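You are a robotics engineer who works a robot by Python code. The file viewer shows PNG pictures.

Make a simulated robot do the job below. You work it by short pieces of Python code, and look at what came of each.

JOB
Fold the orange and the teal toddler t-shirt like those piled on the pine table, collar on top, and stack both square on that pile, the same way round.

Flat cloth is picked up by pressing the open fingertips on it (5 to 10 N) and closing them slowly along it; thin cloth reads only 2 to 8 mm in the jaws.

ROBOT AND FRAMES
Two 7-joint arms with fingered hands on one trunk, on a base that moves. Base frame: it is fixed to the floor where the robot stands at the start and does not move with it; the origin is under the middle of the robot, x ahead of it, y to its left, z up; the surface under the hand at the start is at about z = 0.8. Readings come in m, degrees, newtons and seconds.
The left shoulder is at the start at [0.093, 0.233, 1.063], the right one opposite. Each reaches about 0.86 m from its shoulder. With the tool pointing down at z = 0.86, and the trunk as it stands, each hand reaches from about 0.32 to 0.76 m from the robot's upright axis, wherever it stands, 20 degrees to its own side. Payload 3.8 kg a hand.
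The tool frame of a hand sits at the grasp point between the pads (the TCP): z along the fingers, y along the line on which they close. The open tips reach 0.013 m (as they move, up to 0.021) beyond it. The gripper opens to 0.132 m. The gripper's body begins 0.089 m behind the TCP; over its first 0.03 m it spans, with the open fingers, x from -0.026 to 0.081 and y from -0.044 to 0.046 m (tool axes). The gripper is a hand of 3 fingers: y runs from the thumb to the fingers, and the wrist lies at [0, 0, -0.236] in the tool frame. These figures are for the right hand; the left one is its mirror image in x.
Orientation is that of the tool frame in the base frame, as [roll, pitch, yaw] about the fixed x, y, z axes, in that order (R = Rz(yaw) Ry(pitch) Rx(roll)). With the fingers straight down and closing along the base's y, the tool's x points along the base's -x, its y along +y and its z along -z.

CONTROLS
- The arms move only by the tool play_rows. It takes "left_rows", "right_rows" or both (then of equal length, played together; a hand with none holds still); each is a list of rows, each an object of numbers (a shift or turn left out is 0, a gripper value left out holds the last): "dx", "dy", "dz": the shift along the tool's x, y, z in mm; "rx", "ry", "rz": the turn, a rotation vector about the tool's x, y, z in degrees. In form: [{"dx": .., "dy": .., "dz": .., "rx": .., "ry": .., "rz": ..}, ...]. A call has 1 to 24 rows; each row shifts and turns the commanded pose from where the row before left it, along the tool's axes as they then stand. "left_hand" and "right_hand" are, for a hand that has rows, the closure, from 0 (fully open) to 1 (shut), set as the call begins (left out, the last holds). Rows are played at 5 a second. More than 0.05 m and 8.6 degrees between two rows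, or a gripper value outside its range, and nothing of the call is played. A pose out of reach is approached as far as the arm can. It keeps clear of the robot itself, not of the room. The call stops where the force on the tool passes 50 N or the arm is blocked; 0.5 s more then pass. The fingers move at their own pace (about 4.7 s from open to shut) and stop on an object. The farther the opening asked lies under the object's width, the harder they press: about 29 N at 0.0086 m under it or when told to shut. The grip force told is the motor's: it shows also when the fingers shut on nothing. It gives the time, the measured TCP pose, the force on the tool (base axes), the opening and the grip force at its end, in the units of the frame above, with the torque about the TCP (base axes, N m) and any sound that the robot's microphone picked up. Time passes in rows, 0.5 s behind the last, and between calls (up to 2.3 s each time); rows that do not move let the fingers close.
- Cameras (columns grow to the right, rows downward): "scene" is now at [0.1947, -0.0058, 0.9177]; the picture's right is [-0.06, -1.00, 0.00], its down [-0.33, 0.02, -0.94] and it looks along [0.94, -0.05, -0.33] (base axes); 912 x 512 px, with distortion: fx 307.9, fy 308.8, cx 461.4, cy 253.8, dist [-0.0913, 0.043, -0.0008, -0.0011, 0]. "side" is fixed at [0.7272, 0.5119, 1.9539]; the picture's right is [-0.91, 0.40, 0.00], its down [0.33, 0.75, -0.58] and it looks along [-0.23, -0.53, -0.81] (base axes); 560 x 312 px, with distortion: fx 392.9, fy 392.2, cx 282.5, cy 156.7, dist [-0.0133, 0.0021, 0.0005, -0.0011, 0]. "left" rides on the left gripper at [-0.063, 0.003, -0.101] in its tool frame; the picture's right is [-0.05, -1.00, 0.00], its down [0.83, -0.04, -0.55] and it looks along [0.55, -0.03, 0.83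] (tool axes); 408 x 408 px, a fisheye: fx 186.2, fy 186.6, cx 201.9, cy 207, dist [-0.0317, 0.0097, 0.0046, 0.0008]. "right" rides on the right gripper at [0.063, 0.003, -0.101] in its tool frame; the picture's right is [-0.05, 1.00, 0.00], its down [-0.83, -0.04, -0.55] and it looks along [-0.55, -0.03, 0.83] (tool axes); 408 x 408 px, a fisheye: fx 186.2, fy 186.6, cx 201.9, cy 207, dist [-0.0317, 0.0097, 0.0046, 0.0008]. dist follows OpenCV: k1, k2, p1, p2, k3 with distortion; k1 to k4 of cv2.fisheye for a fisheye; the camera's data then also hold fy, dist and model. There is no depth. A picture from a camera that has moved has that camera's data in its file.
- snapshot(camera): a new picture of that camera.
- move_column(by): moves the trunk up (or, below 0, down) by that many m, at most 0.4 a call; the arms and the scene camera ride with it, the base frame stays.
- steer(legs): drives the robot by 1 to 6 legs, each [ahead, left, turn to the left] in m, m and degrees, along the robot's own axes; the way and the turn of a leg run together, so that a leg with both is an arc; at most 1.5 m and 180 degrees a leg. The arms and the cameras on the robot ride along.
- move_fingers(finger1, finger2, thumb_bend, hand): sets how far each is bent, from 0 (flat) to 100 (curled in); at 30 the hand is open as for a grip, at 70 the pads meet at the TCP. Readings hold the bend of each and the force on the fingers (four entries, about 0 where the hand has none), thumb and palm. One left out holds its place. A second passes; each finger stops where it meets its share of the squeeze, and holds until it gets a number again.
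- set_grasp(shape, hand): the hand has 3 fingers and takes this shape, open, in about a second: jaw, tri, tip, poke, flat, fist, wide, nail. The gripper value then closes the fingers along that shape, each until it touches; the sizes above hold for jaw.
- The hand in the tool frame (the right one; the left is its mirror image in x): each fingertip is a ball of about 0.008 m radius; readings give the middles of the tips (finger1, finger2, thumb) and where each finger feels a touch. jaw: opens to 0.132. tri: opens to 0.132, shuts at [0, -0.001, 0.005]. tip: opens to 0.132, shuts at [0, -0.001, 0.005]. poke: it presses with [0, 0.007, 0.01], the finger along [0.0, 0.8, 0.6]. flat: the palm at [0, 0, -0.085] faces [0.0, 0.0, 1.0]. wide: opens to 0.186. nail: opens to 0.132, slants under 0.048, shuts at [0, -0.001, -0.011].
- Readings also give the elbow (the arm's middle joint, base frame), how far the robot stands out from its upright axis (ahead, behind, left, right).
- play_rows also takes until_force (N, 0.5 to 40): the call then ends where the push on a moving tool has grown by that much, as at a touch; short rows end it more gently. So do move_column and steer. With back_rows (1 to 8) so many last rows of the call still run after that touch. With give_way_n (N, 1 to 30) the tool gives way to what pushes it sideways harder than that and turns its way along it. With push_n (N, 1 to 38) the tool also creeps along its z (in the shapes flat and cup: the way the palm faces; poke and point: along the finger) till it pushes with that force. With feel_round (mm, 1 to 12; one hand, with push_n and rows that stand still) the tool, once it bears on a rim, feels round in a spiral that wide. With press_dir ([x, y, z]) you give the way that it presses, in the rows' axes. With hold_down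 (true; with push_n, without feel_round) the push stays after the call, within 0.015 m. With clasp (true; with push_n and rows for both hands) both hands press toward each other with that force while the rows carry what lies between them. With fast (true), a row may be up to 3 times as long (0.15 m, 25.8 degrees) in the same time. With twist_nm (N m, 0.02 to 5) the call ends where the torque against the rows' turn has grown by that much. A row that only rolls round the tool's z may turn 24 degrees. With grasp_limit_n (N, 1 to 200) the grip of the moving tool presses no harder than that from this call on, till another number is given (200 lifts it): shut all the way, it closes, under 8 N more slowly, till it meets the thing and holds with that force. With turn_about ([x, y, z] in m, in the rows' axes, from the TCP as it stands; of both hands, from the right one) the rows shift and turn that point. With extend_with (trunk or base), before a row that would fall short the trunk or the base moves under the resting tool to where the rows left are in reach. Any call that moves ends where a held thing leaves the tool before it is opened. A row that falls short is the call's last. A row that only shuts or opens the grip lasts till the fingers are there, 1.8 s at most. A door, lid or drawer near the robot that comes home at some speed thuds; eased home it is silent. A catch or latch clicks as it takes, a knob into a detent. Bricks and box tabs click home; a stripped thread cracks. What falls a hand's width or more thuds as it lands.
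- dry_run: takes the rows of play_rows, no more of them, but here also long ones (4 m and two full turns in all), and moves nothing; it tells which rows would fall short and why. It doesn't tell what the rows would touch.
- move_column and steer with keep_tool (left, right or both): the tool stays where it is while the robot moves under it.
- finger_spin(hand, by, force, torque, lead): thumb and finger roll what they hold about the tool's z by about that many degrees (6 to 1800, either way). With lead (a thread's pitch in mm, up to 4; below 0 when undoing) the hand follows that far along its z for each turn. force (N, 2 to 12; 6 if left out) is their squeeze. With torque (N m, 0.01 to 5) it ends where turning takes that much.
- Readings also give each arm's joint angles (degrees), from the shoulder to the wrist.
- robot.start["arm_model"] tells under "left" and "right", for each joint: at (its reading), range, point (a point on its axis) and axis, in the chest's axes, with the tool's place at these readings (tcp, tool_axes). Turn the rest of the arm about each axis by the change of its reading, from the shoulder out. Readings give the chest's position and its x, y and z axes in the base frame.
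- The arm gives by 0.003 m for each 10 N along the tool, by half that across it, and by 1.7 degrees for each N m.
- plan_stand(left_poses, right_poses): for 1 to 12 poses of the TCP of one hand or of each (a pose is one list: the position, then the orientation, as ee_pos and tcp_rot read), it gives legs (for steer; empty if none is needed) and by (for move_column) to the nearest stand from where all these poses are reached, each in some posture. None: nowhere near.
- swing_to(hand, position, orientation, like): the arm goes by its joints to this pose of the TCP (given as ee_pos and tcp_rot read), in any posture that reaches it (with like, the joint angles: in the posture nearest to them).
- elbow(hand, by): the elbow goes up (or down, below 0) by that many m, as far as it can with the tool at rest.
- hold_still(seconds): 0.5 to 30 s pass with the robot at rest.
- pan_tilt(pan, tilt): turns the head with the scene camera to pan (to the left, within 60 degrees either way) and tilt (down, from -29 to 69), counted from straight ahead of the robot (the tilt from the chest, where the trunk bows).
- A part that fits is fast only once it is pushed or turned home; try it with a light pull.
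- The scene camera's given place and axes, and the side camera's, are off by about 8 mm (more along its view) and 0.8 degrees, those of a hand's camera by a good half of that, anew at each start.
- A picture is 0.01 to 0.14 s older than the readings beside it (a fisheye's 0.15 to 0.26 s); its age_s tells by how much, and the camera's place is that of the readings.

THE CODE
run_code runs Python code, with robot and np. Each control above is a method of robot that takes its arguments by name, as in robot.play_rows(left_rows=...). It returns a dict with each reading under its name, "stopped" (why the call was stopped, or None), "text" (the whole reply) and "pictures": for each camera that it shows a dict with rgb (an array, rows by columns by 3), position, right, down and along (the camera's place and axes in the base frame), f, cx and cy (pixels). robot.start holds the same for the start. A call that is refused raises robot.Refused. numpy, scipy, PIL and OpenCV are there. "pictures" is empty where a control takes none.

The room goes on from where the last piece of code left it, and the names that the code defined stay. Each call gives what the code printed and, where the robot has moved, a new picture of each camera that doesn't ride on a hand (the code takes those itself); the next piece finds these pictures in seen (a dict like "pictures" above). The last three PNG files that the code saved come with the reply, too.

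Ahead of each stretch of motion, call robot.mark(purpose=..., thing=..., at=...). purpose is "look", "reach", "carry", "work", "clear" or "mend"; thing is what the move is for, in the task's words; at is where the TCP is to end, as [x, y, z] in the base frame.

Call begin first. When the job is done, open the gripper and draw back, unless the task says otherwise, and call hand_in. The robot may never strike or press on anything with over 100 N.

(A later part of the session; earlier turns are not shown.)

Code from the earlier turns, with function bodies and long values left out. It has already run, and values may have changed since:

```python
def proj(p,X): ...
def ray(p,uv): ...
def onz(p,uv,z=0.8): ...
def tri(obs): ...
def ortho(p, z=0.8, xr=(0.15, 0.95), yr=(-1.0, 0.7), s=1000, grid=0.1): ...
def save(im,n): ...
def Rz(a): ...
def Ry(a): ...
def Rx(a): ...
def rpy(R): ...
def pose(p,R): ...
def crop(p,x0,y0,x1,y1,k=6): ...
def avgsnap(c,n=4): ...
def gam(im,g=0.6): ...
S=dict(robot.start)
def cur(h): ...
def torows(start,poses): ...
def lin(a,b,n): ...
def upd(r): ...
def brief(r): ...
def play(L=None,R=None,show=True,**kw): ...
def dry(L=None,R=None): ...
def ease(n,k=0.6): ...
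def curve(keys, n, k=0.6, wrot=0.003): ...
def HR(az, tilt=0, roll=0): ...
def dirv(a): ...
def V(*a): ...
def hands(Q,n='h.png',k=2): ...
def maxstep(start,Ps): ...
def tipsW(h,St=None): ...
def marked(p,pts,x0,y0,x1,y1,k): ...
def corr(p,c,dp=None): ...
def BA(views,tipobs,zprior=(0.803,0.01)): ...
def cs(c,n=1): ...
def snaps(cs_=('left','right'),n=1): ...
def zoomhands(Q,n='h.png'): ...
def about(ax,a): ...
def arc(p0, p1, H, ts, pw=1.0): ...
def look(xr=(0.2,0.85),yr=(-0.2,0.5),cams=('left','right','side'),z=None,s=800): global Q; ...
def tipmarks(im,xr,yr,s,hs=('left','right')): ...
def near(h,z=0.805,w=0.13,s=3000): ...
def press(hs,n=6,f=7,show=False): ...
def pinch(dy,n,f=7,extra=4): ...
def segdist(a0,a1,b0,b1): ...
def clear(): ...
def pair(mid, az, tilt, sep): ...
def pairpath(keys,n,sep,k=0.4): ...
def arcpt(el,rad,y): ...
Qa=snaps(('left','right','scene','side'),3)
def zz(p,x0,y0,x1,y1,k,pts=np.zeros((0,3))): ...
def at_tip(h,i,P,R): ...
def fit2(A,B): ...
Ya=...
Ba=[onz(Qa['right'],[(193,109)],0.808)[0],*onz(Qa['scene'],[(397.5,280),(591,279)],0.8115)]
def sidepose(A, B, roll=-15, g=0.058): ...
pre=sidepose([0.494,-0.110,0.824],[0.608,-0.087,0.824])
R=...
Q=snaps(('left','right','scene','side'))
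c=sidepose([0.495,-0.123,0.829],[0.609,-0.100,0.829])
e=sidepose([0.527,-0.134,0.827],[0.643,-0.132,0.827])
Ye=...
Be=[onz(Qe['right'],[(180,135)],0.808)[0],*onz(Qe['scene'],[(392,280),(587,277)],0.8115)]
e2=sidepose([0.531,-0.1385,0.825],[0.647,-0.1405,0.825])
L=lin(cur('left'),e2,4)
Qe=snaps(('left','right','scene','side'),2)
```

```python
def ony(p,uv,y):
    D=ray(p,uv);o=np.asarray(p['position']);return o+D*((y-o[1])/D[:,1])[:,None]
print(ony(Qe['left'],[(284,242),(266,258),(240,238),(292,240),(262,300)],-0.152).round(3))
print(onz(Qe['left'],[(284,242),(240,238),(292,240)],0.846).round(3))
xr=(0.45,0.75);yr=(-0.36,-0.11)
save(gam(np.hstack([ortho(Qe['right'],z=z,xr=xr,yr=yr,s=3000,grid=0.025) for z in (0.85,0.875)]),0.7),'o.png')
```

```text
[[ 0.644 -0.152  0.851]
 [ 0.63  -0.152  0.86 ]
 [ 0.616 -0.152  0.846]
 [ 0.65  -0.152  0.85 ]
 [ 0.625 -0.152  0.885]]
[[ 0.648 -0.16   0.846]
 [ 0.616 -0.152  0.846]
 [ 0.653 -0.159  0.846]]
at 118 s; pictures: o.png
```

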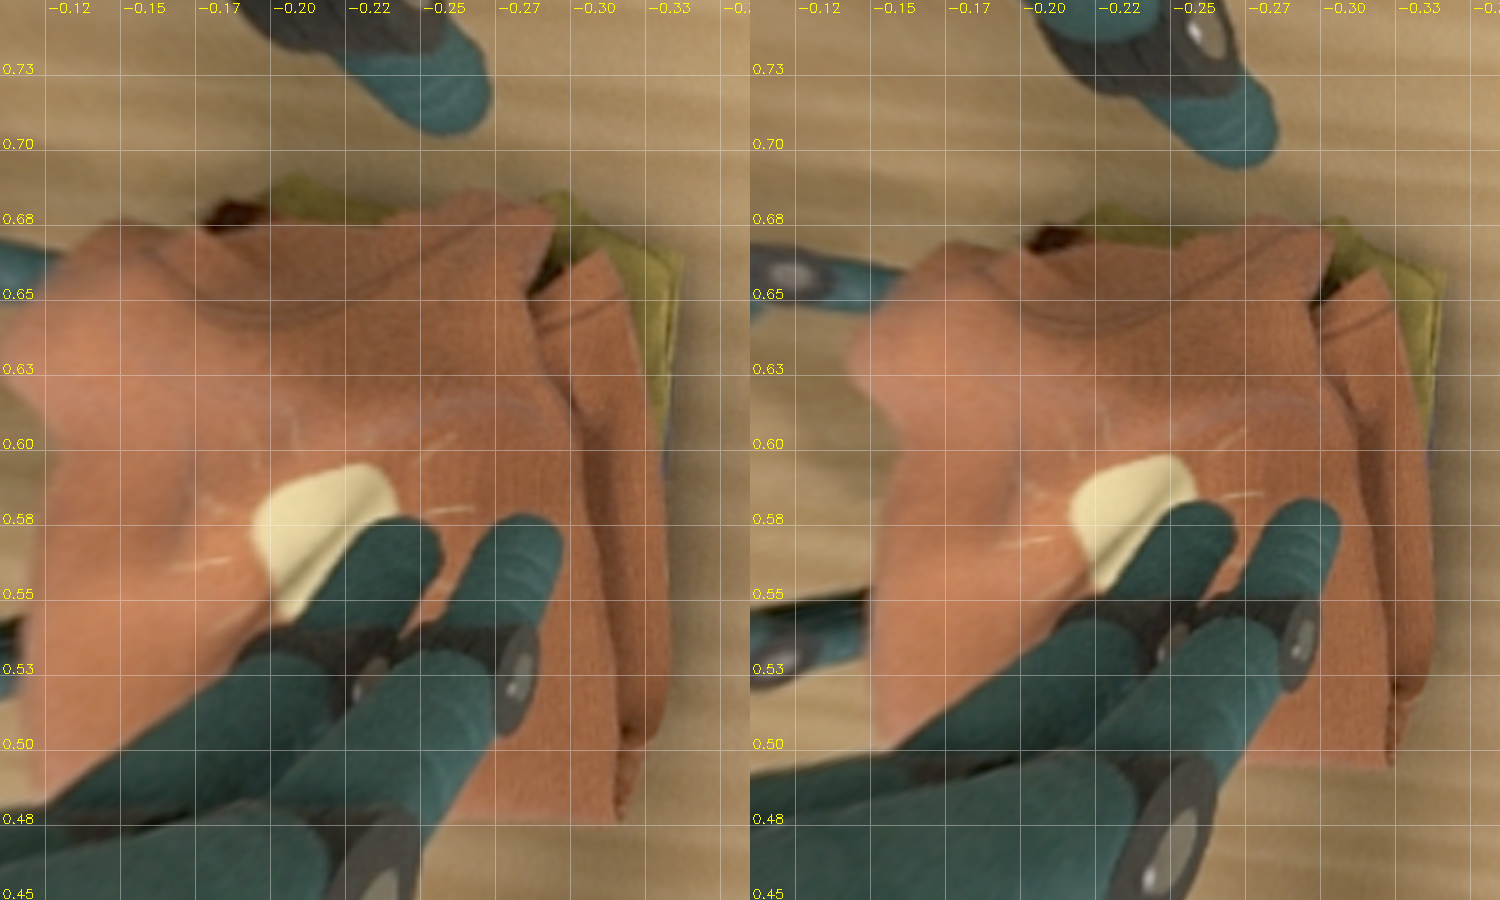

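```python
pL,RL=cur('left')
hl=V(0.619,-0.178,0.912);hr=V(0.623,-0.277,0.912)
L=curve([(pL,RL),(pL+V(0,0.022,0.02),RL),(V(0.60,-0.115,0.905),HR(-3,0,-8)),(hl+V(0,0.005,0.008),HR(-1)),(hl,HR(-1))],13,0.3)
R=curve([cur('right'),(hr+V(0,-0.005,0.015),HR(-1)),(hr,HR(-1))],13,0.3)
dry(L,R)
robot.mark(purpose='mend',thing='folded orange t-shirt (flatten the collar end)',at=[0.623,-0.277,0.865])
r=play(L,R,left_hand=0.75,right_hand=0.75,show=False)
L=lin(cur('left'),(V(0.619,-0.178,0.874),HR(-1)),4);R=lin(cur('right'),(V(0.623,-0.277,0.876),HR(-1)),4)
r=play(L,R)
press(('left','right'),5,4,show=True)
Q=snaps(('left','right','scene')); zoomhands(Q)
```

```text
every row is in reach
t 122.1 stopped None base [0.038, -0.1896, 0.3]
  left [0.6193, -0.1783, 0.8731] [179.9, 0.0, -91.1] F [-0.1, -0.4, 0.0] gap 0.0325 grip 0.1 ff [0.0, 0.0, 0.1, 0.0, 0.0, 0.0] J [120.4, 35.1, -74.1, 69.4, -85.8, 93.4, 59.6]
  right [0.6225, -0.2765, 0.8759] [179.7, 0.0, -90.9] F [0.2, -0.3, 0.6] gap 0.0333 grip 0.0 ff [0.0, 0.0, 0.1, 0.1, 0.0, 0.1] J [122.9, 48.2, -82.7, 78.0, 101.1, -88.3, -122.7]
  * left joints allow a turn about the tool's z of [230.0, -110.0]
  * right joints allow a turn about the tool's z of [300.0, -50.0]
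t 123.6 stopped None base [0.038, -0.1896, 0.3]
  left [0.6186, -0.1786, 0.8666] [179.9, 0.0, -91.1] F [0.1, -0.6, 1.5] gap 0.0333 grip 0.1 ff [0.0, 0.1, 0.0, 0.0, 0.1, 0.1] J [119.8, 35.1, -74.4, 69.8, -86.2, 92.8, 59.8]
  right [0.6225, -0.2766, 0.8709] [179.8, 0.0, -90.9] F [0.6, -0.2, 1.5] gap 0.0325 grip 0.0 ff [0.0, 0.0, 0.0, 0.0, 0.0, 0.0] J [122.3, 48.2, -82.7, 78.2, 100.7, -87.8, -122.6]
  * left_mean force [0.07, -0.55, 0.66]
  * right_mean force [0.32, -0.08, 1.18]
  * left joints allow a turn about the tool's z of [230.0, -110.0]
  * right joints allow a turn about the tool's z of [300.0, -50.0]
at 124 s; pictures: scene, side, h.png
```

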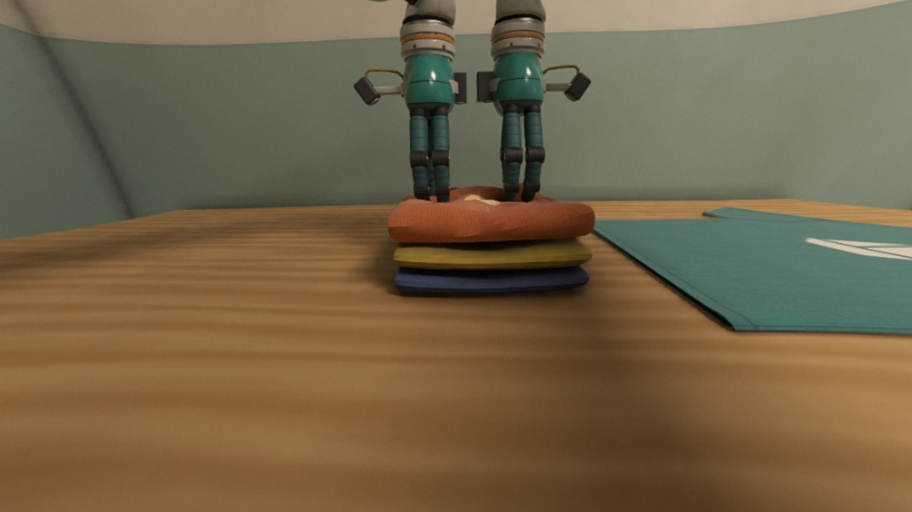

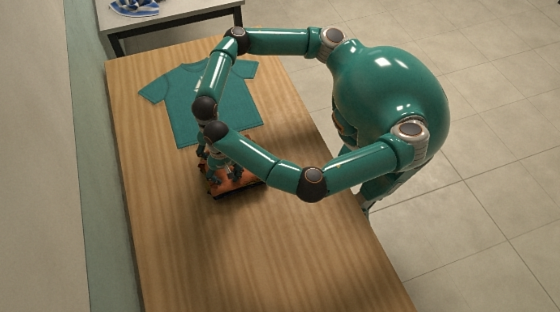

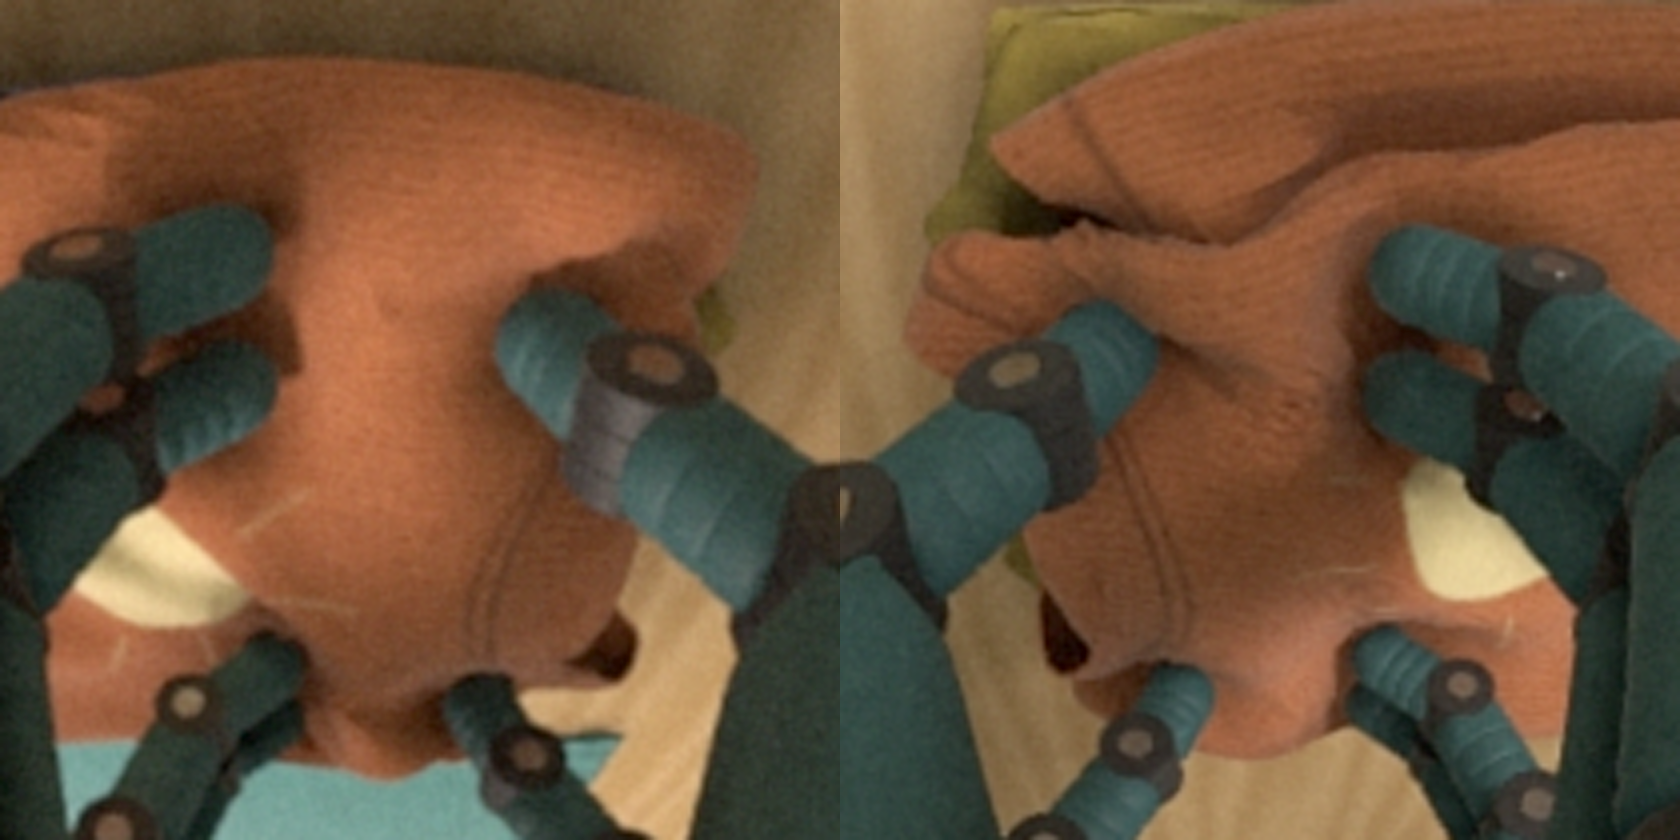

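```python
rows=[{'dy':-2.4}]*6+[{}]*2
r=upd(robot.play_rows(left_rows=rows,right_rows=rows,push_n=4,left_hand=0.52,right_hand=0.52)); brief(r)
Q=snaps(('left','right','scene')); hands(Q)
```

```text
t 125.7 stopped None base [0.038, -0.1896, 0.3]
  left [0.6328, -0.1791, 0.8617] [179.9, 0.0, -91.1] F [-1.4, 0.8, 5.4] gap 0.0273 grip 1.9 ff [0.0, 0.1, 0.1, 0.1, 0.0, 0.0] J [119.7, 33.1, -74.7, 64.4, -86.6, 92.5, 56.4]
  right [0.6363, -0.2765, 0.865] [179.6, 0.0, -90.9] F [-1.2, -0.7, 3.4] gap 0.038 grip 1.1 ff [0.0, 0.0, 0.0, 0.0, 0.0, 0.0] J [121.6, 46.1, -82.6, 73.3, 100.2, -88.0, -125.6]
  * left_mean force [-1.4, 0.09, 3.54]
  * right_mean force [-1.05, -0.57, 2.5]
  * left joints allow a turn about the tool's z of [220.0, -110.0]
  * right joints allow a turn about the tool's z of [300.0, -40.0]
at 126 s; pictures: scene, side, h.png
```

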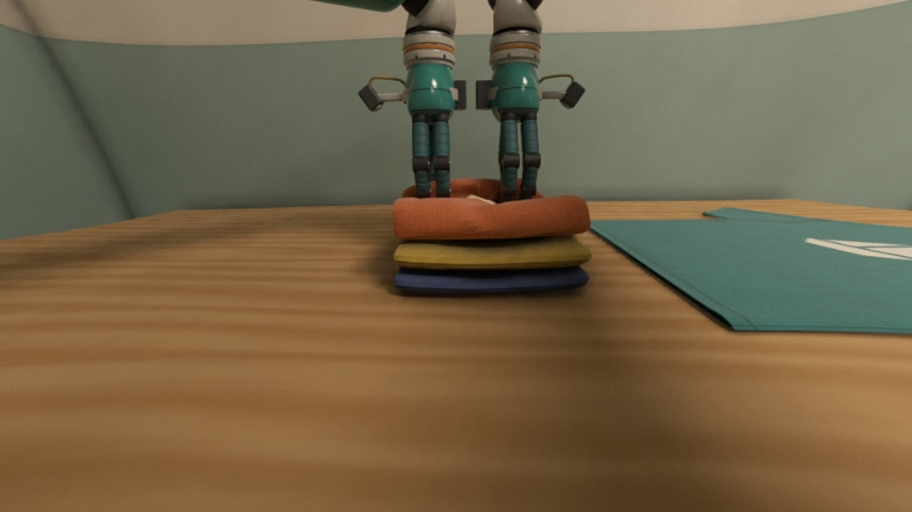

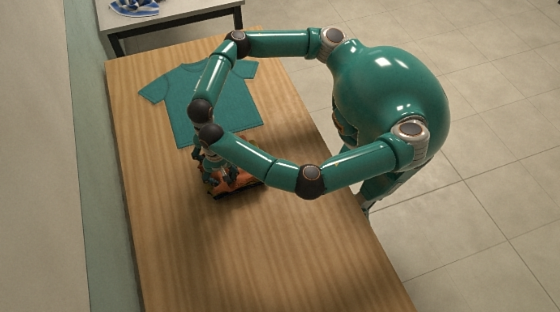

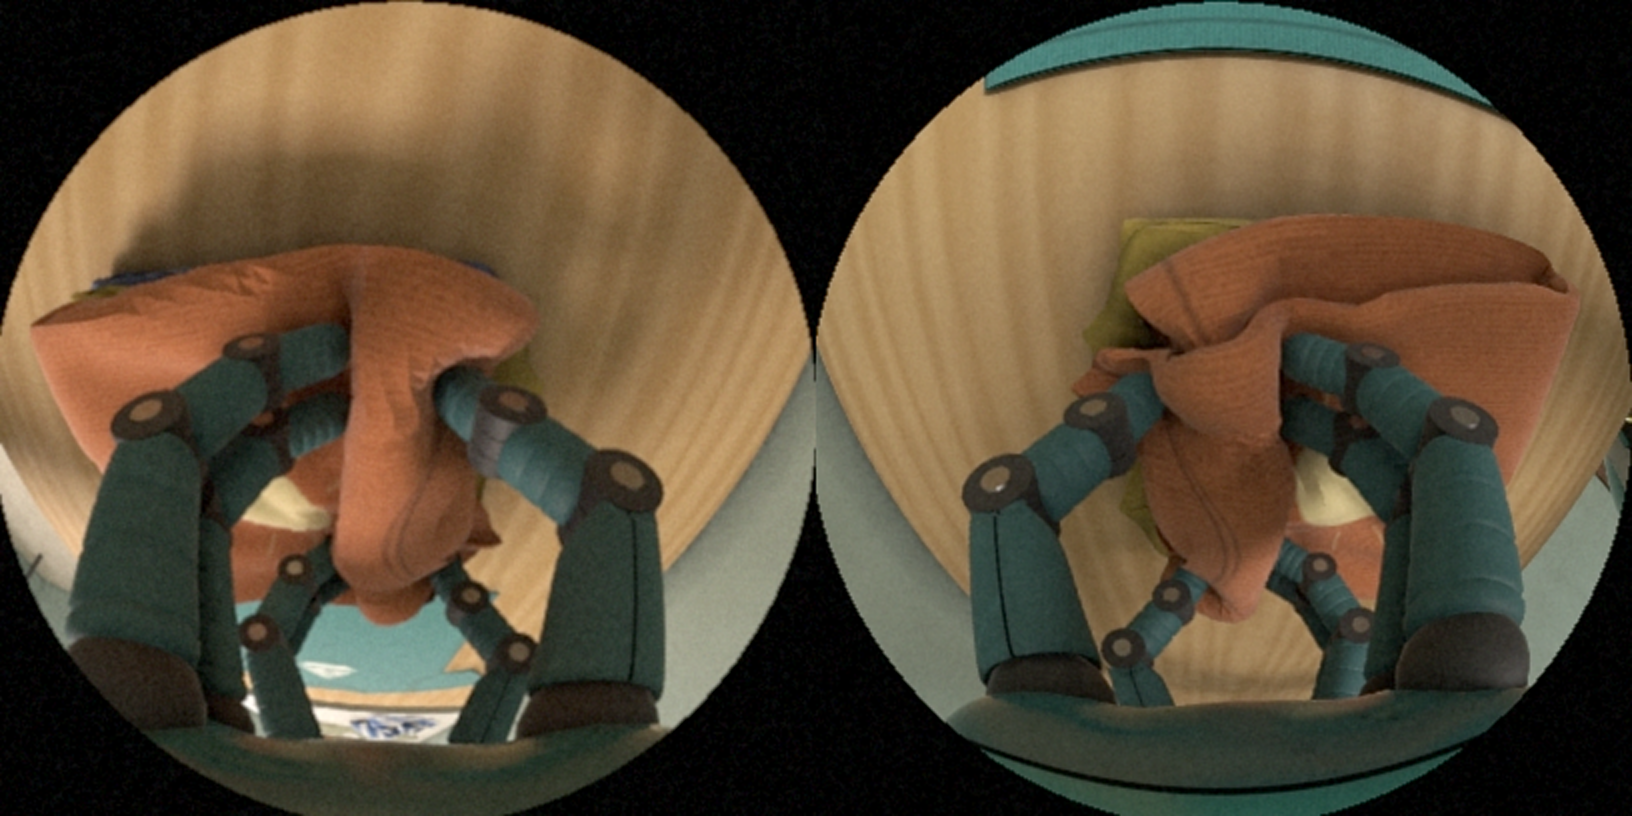

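```python
for h in ('left','right'):
    print(h,S[h+'_bend'],S[h+'_fingertips'],S[h+'_wrist_torque']);print(tipsW(h).round(4))
zoomhands(Q)
```

```text
left [63.0, 63.0, 62.0] [[-0.0117, 0.0207, 0.0048], [0.0121, 0.0201, 0.005], [-0.0006, -0.0205, 0.0031]] [0.04, 0.1, -0.03]
[[ 0.6123 -0.167   0.8569]
 [ 0.6125 -0.1908  0.8567]
 [ 0.6533 -0.1789  0.8586]]
right [60.0, 60.0, 57.0] [[0.0125, 0.0239, 0.0051], [-0.0121, 0.0235, 0.0056], [-0.0007, -0.0283, 0.0042]] [0.05, 0.09, 0.02]
[[ 0.6122 -0.2886  0.8601]
 [ 0.613  -0.264   0.8596]
 [ 0.6646 -0.2762  0.8606]]
at 126 s; pictures: h.png
```

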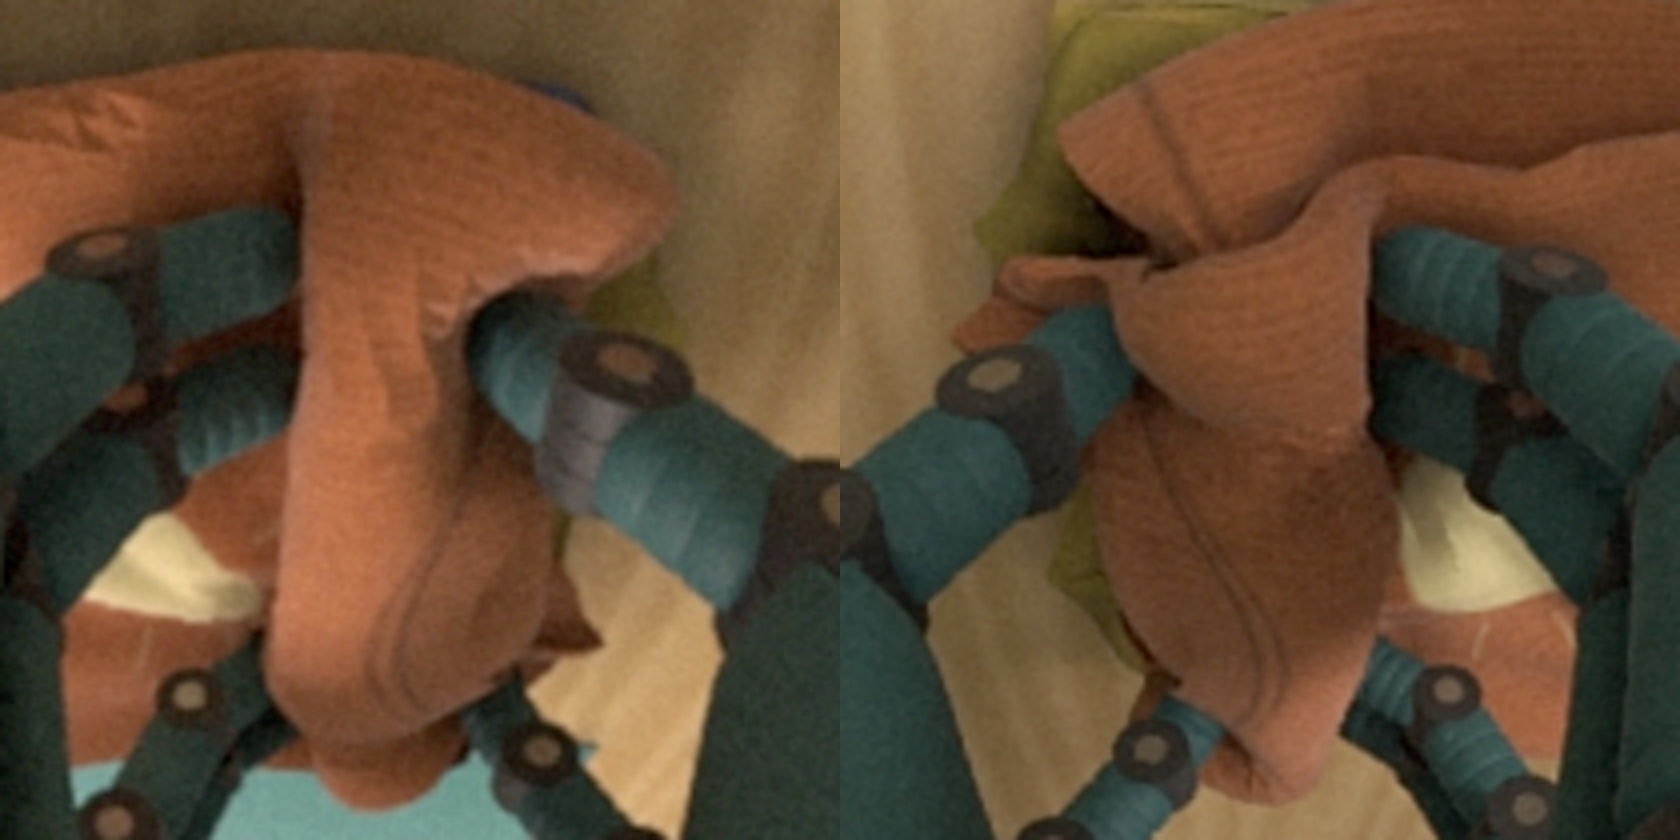

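```python
r=upd(robot.move_fingers(thumb_bend=42,hand='left')); brief(r)
r=upd(robot.move_fingers(thumb_bend=40,hand='right')); brief(r)
for h in ('left','right'): print(h,S[h+'_bend'],tipsW(h).round(4).tolist())
Q=snaps(('left','right','scene')); hands(Q)
```

```text
t 129.0 stopped None base [0.038, -0.1896, 0.3]
  left [0.633, -0.179, 0.8618] [179.9, 0.0, -91.2] F [-0.8, 0.6, 5.1] gap 0.0606 grip 0.0 ff [0.1, 0.0, 0.1, 0.0, 0.0, 0.0] J [119.8, 33.0, -74.7, 64.4, -86.6, 92.5, 56.3]
  right [0.6365, -0.2766, 0.8652] [179.6, 0.0, -90.9] F [-1.2, -0.8, 3.6] gap 0.0377 grip 0.8 ff [0.1, 0.0, 0.1, 0.0, 0.0, 0.0] J [121.6, 46.1, -82.6, 73.3, 100.2, -88.0, -125.6]
  * left_mean force [-0.99, 0.65, 5.04]
  * right_mean force [-0.96, -0.83, 3.51]
t 129.9 stopped None base [0.038, -0.1896, 0.3]
  left [0.633, -0.179, 0.8618] [179.9, 0.0, -91.2] F [-1.1, 0.8, 4.9] gap 0.0606 grip 0.0 ff [0.0, 0.0, 0.0, 0.0, 0.1, 0.0] J [119.8, 33.0, -74.7, 64.4, -86.6, 92.5, 56.3]
  right [0.6365, -0.2766, 0.8651] [179.6, 0.0, -90.9] F [-0.8, -0.7, 3.3] gap 0.0687 grip 0.1 ff [0.0, 0.0, 0.0, 0.0, 0.0, 0.0] J [121.6, 46.1, -82.6, 73.3, 100.2, -88.0, -125.6]
  * left_mean force [-0.98, 0.64, 4.98]
  * right_mean force [-0.92, -0.83, 3.29]
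left [63.0, 63.0, 44.0] [[0.6125, -0.1669, 0.857], [0.6126, -0.1907, 0.8568], [0.6885, -0.1804, 0.8578]]
right [60.0, 60.0, 42.0] [[0.6124, -0.2887, 0.8602], [0.6132, -0.2641, 0.8597], [0.6953, -0.2774, 0.8609]]
at 130 s; pictures: scene, side, h.png
```

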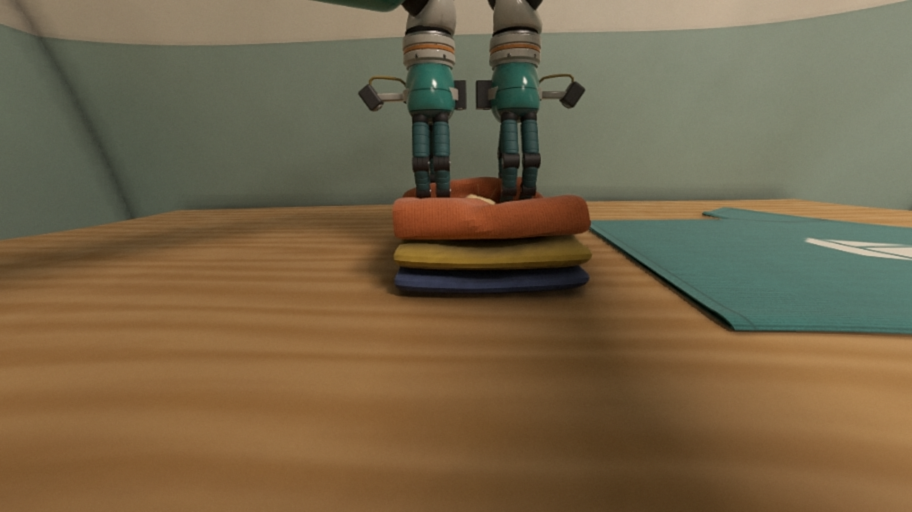

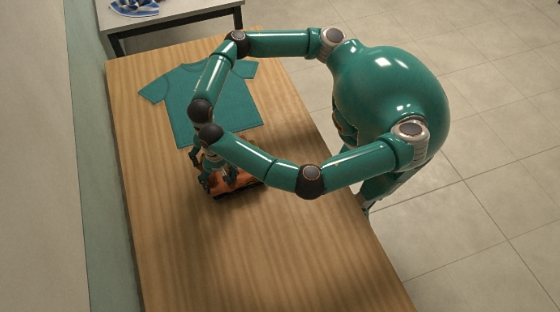

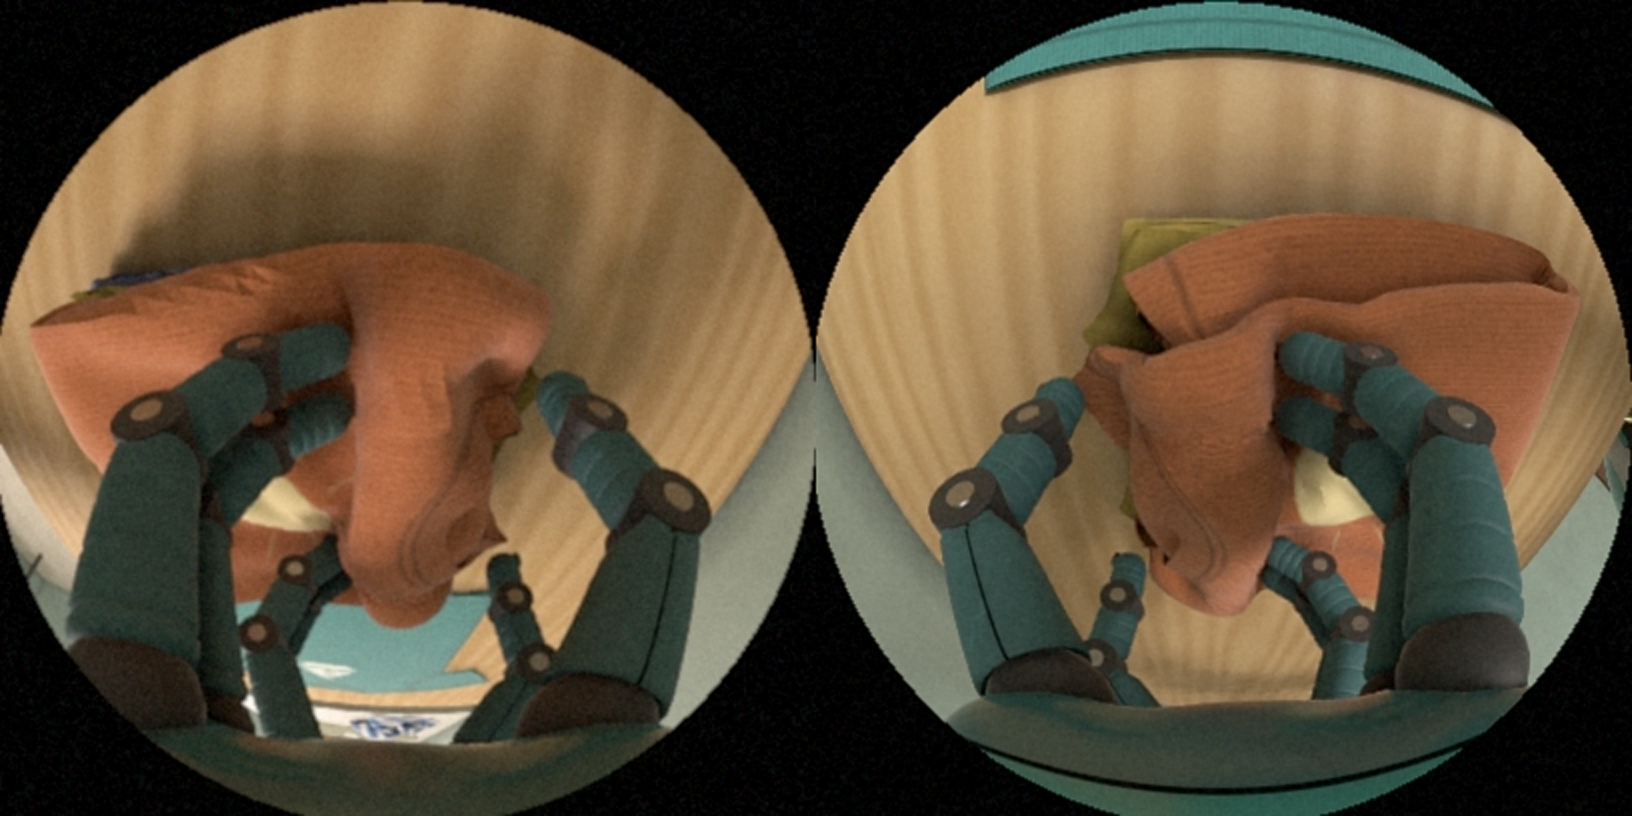

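```python
def ftip(h): return tipsW(h)[:2].mean(0)
def at_f(h,P,R): return (np.asarray(P,float)-R@np.array(S[h+'_fingertips'])[:2].mean(0),R)
paths={}
for h in ('left','right'):
    f=ftip(h); ts=np.arange(1,11)/10
    paths[h]=[at_f(h,f+V(-0.034*max(0,(t-0.1)/0.9),0,-0.0005),HR(-1,-18*min(1,t*1.8))) for t in ts]
dry(paths['left'],paths['right'])
robot.mark(purpose='mend',thing='folded orange t-shirt (flatten the collar end)',at=paths['right'][-1][0].tolist())
r=play(paths['left'],paths['right'])
look(xr=(0.42,0.76),yr=(-0.4,-0.08),s=1700,z=0.855)
```

```text
every row is in reach
t 134.8 stopped None base [0.038, -0.1896, 0.3]
  left [0.5981, -0.1785, 0.8665] [-161.5, 0.3, -90.8] F [1.3, -0.3, 2.0] gap 0.0589 grip 0.1 ff [0.0, 0.1, 0.0, 0.0, 0.1, 0.0] J [119.7, 42.9, -77.3, 96.7, -102.1, 85.2, 80.1]
  right [0.6001, -0.2773, 0.8715] [-161.8, 0.2, -91.1] F [1.6, -0.2, 1.6] gap 0.0664 grip 0.1 ff [0.0, 0.0, 0.1, 0.0, 0.1, 0.0] J [123.1, 57.0, -84.7, 104.8, 82.7, -78.3, -102.1]
  * left joints allow a turn about the tool's z of [250.0, -90.0]
  * right joints allow a turn about the tool's z of [280.0, -70.0]
at 135 s; pictures: scene, side, h.png, o.png
```

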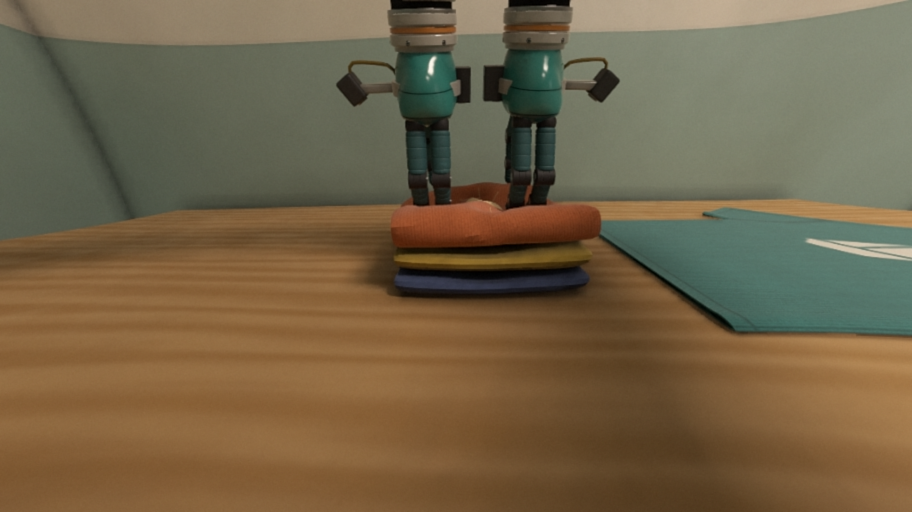

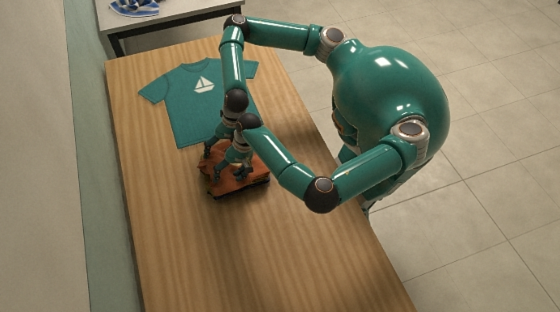

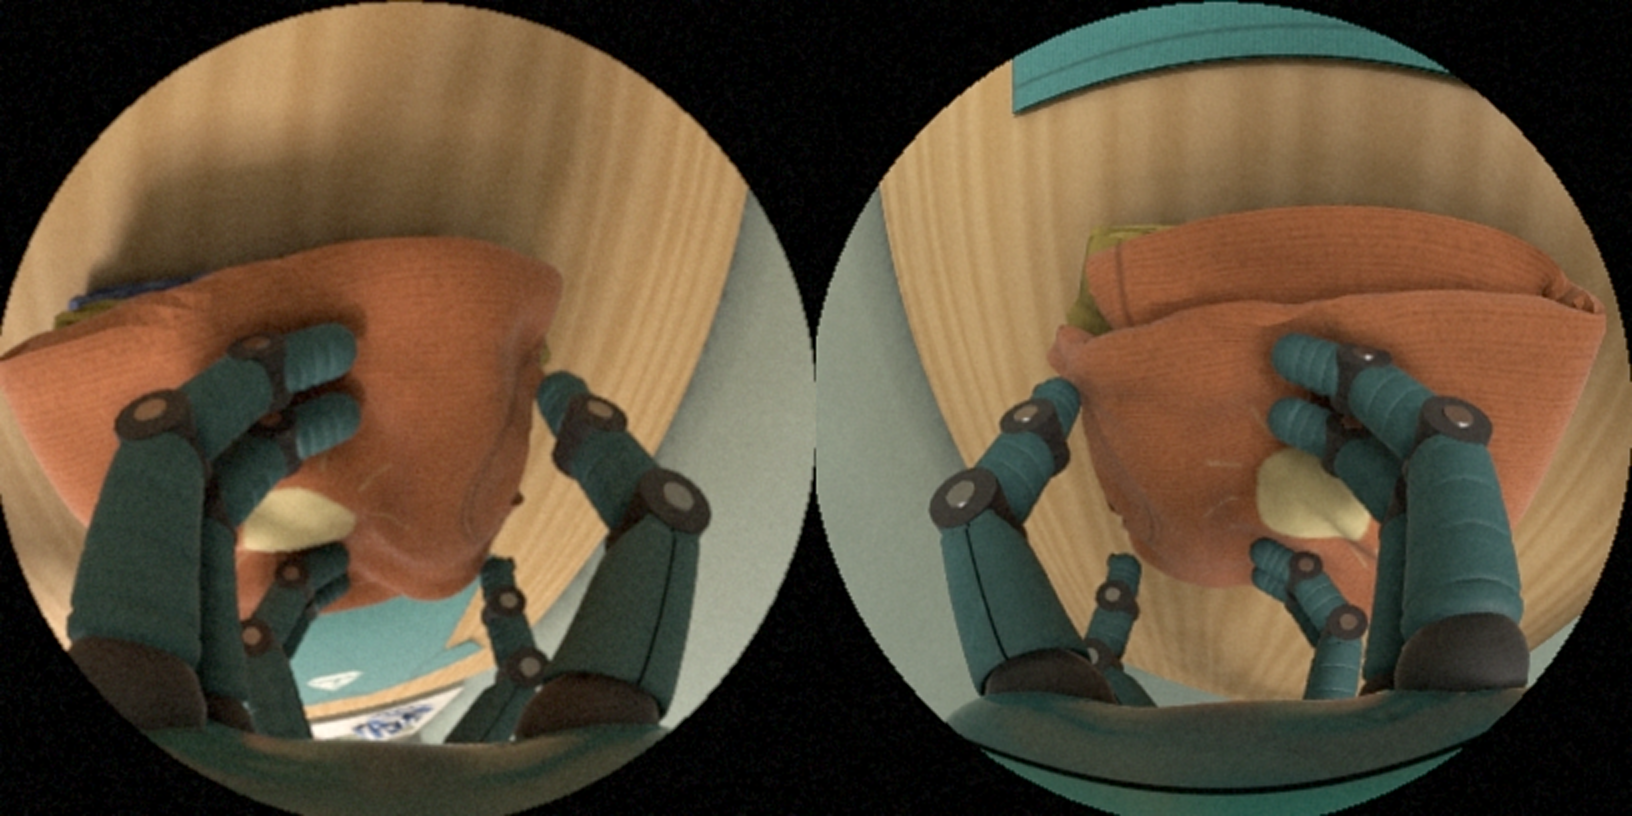

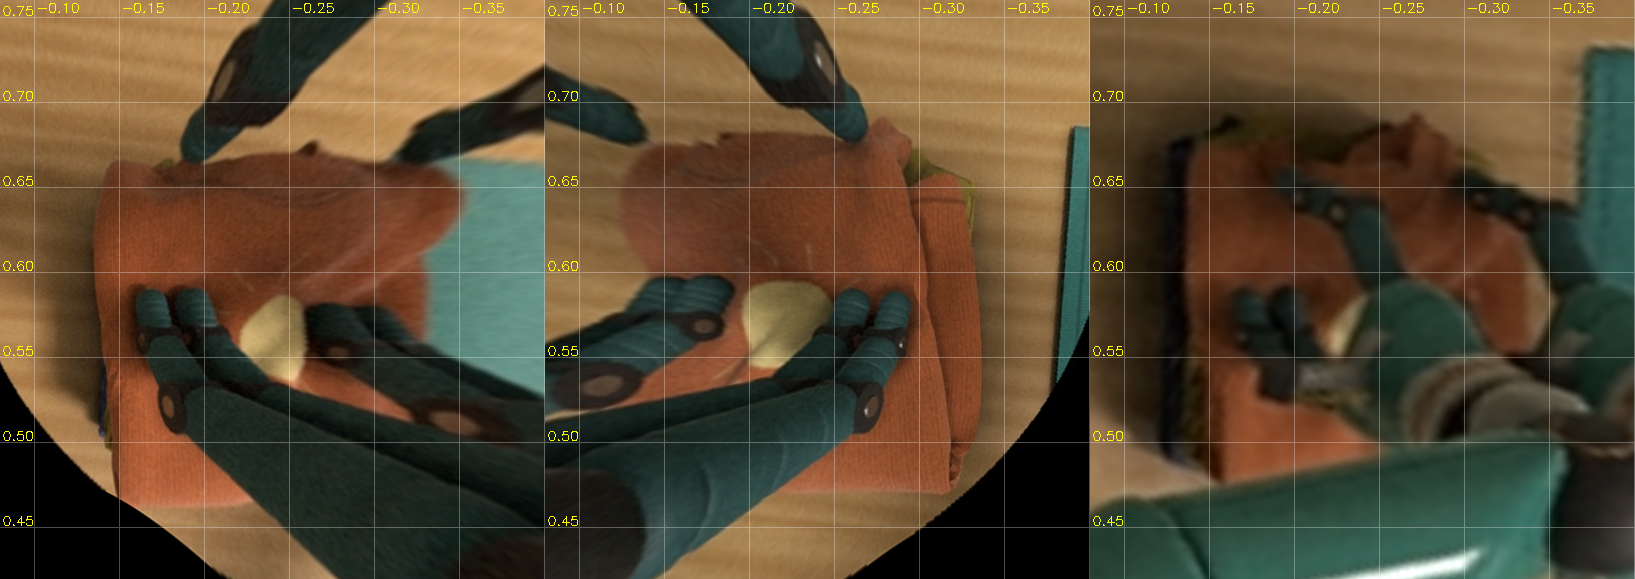

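```python
pL,RL=cur('left');pR,RR=cur('right')
robot.mark(purpose='clear',thing='folded orange t-shirt',at=[0.615,-0.29,0.94])
L=curve([(pL,RL),(pL+V(0.003,0,0.03),HR(-1,-14)),(V(0.615,-0.175,0.94),HR(-1,-5))],6)
R=curve([(pR,RR),(pR+V(0.003,0,0.03),HR(-1,-14)),(V(0.615,-0.295,0.94),HR(-1,-5))],6)
r=play(L,R)
Qf=snaps(('left','right','scene','side'),3)
save(np.hstack([zz(Qf['left'],60,110,270,300,4),zz(Qf['right'],150,110,360,300,4)]),'a.png')
save(zz(Qf['scene'],350,160,620,310,5),'b.png')
save(gam(np.hstack([ortho(Qf[c],z=0.857,xr=(0.42,0.76),yr=(-0.4,-0.08),s=1700,grid=0.05) for c in ('left','right','side')]),0.8),'o.png')
```

```text
t 136.6 stopped None base [0.038, -0.1896, 0.3]
  left [0.6132, -0.1752, 0.9384] [-175.5, -0.2, -91.2] F [-0.2, -0.5, -1.0] gap 0.0615 grip 0.0 ff [0.1, 0.1, 0.0, 0.0, 0.0, 0.0] J [125.4, 38.7, -71.8, 74.7, -85.3, 96.4, 62.9]
  right [0.6147, -0.2949, 0.9388] [-175.2, 0.1, -90.9] F [0.3, 0.1, -0.2] gap 0.0684 grip 0.0 ff [0.0, 0.0, 0.0, 0.1, 0.0, 0.0] J [127.0, 54.5, -79.4, 85.3, 100.3, -91.3, -120.0]
  * left joints allow a turn about the tool's z of [230.0, -110.0]
  * right joints allow a turn about the tool's z of [300.0, -50.0]
at 137 s; pictures: scene, side, a.png, b.png, o.png
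```

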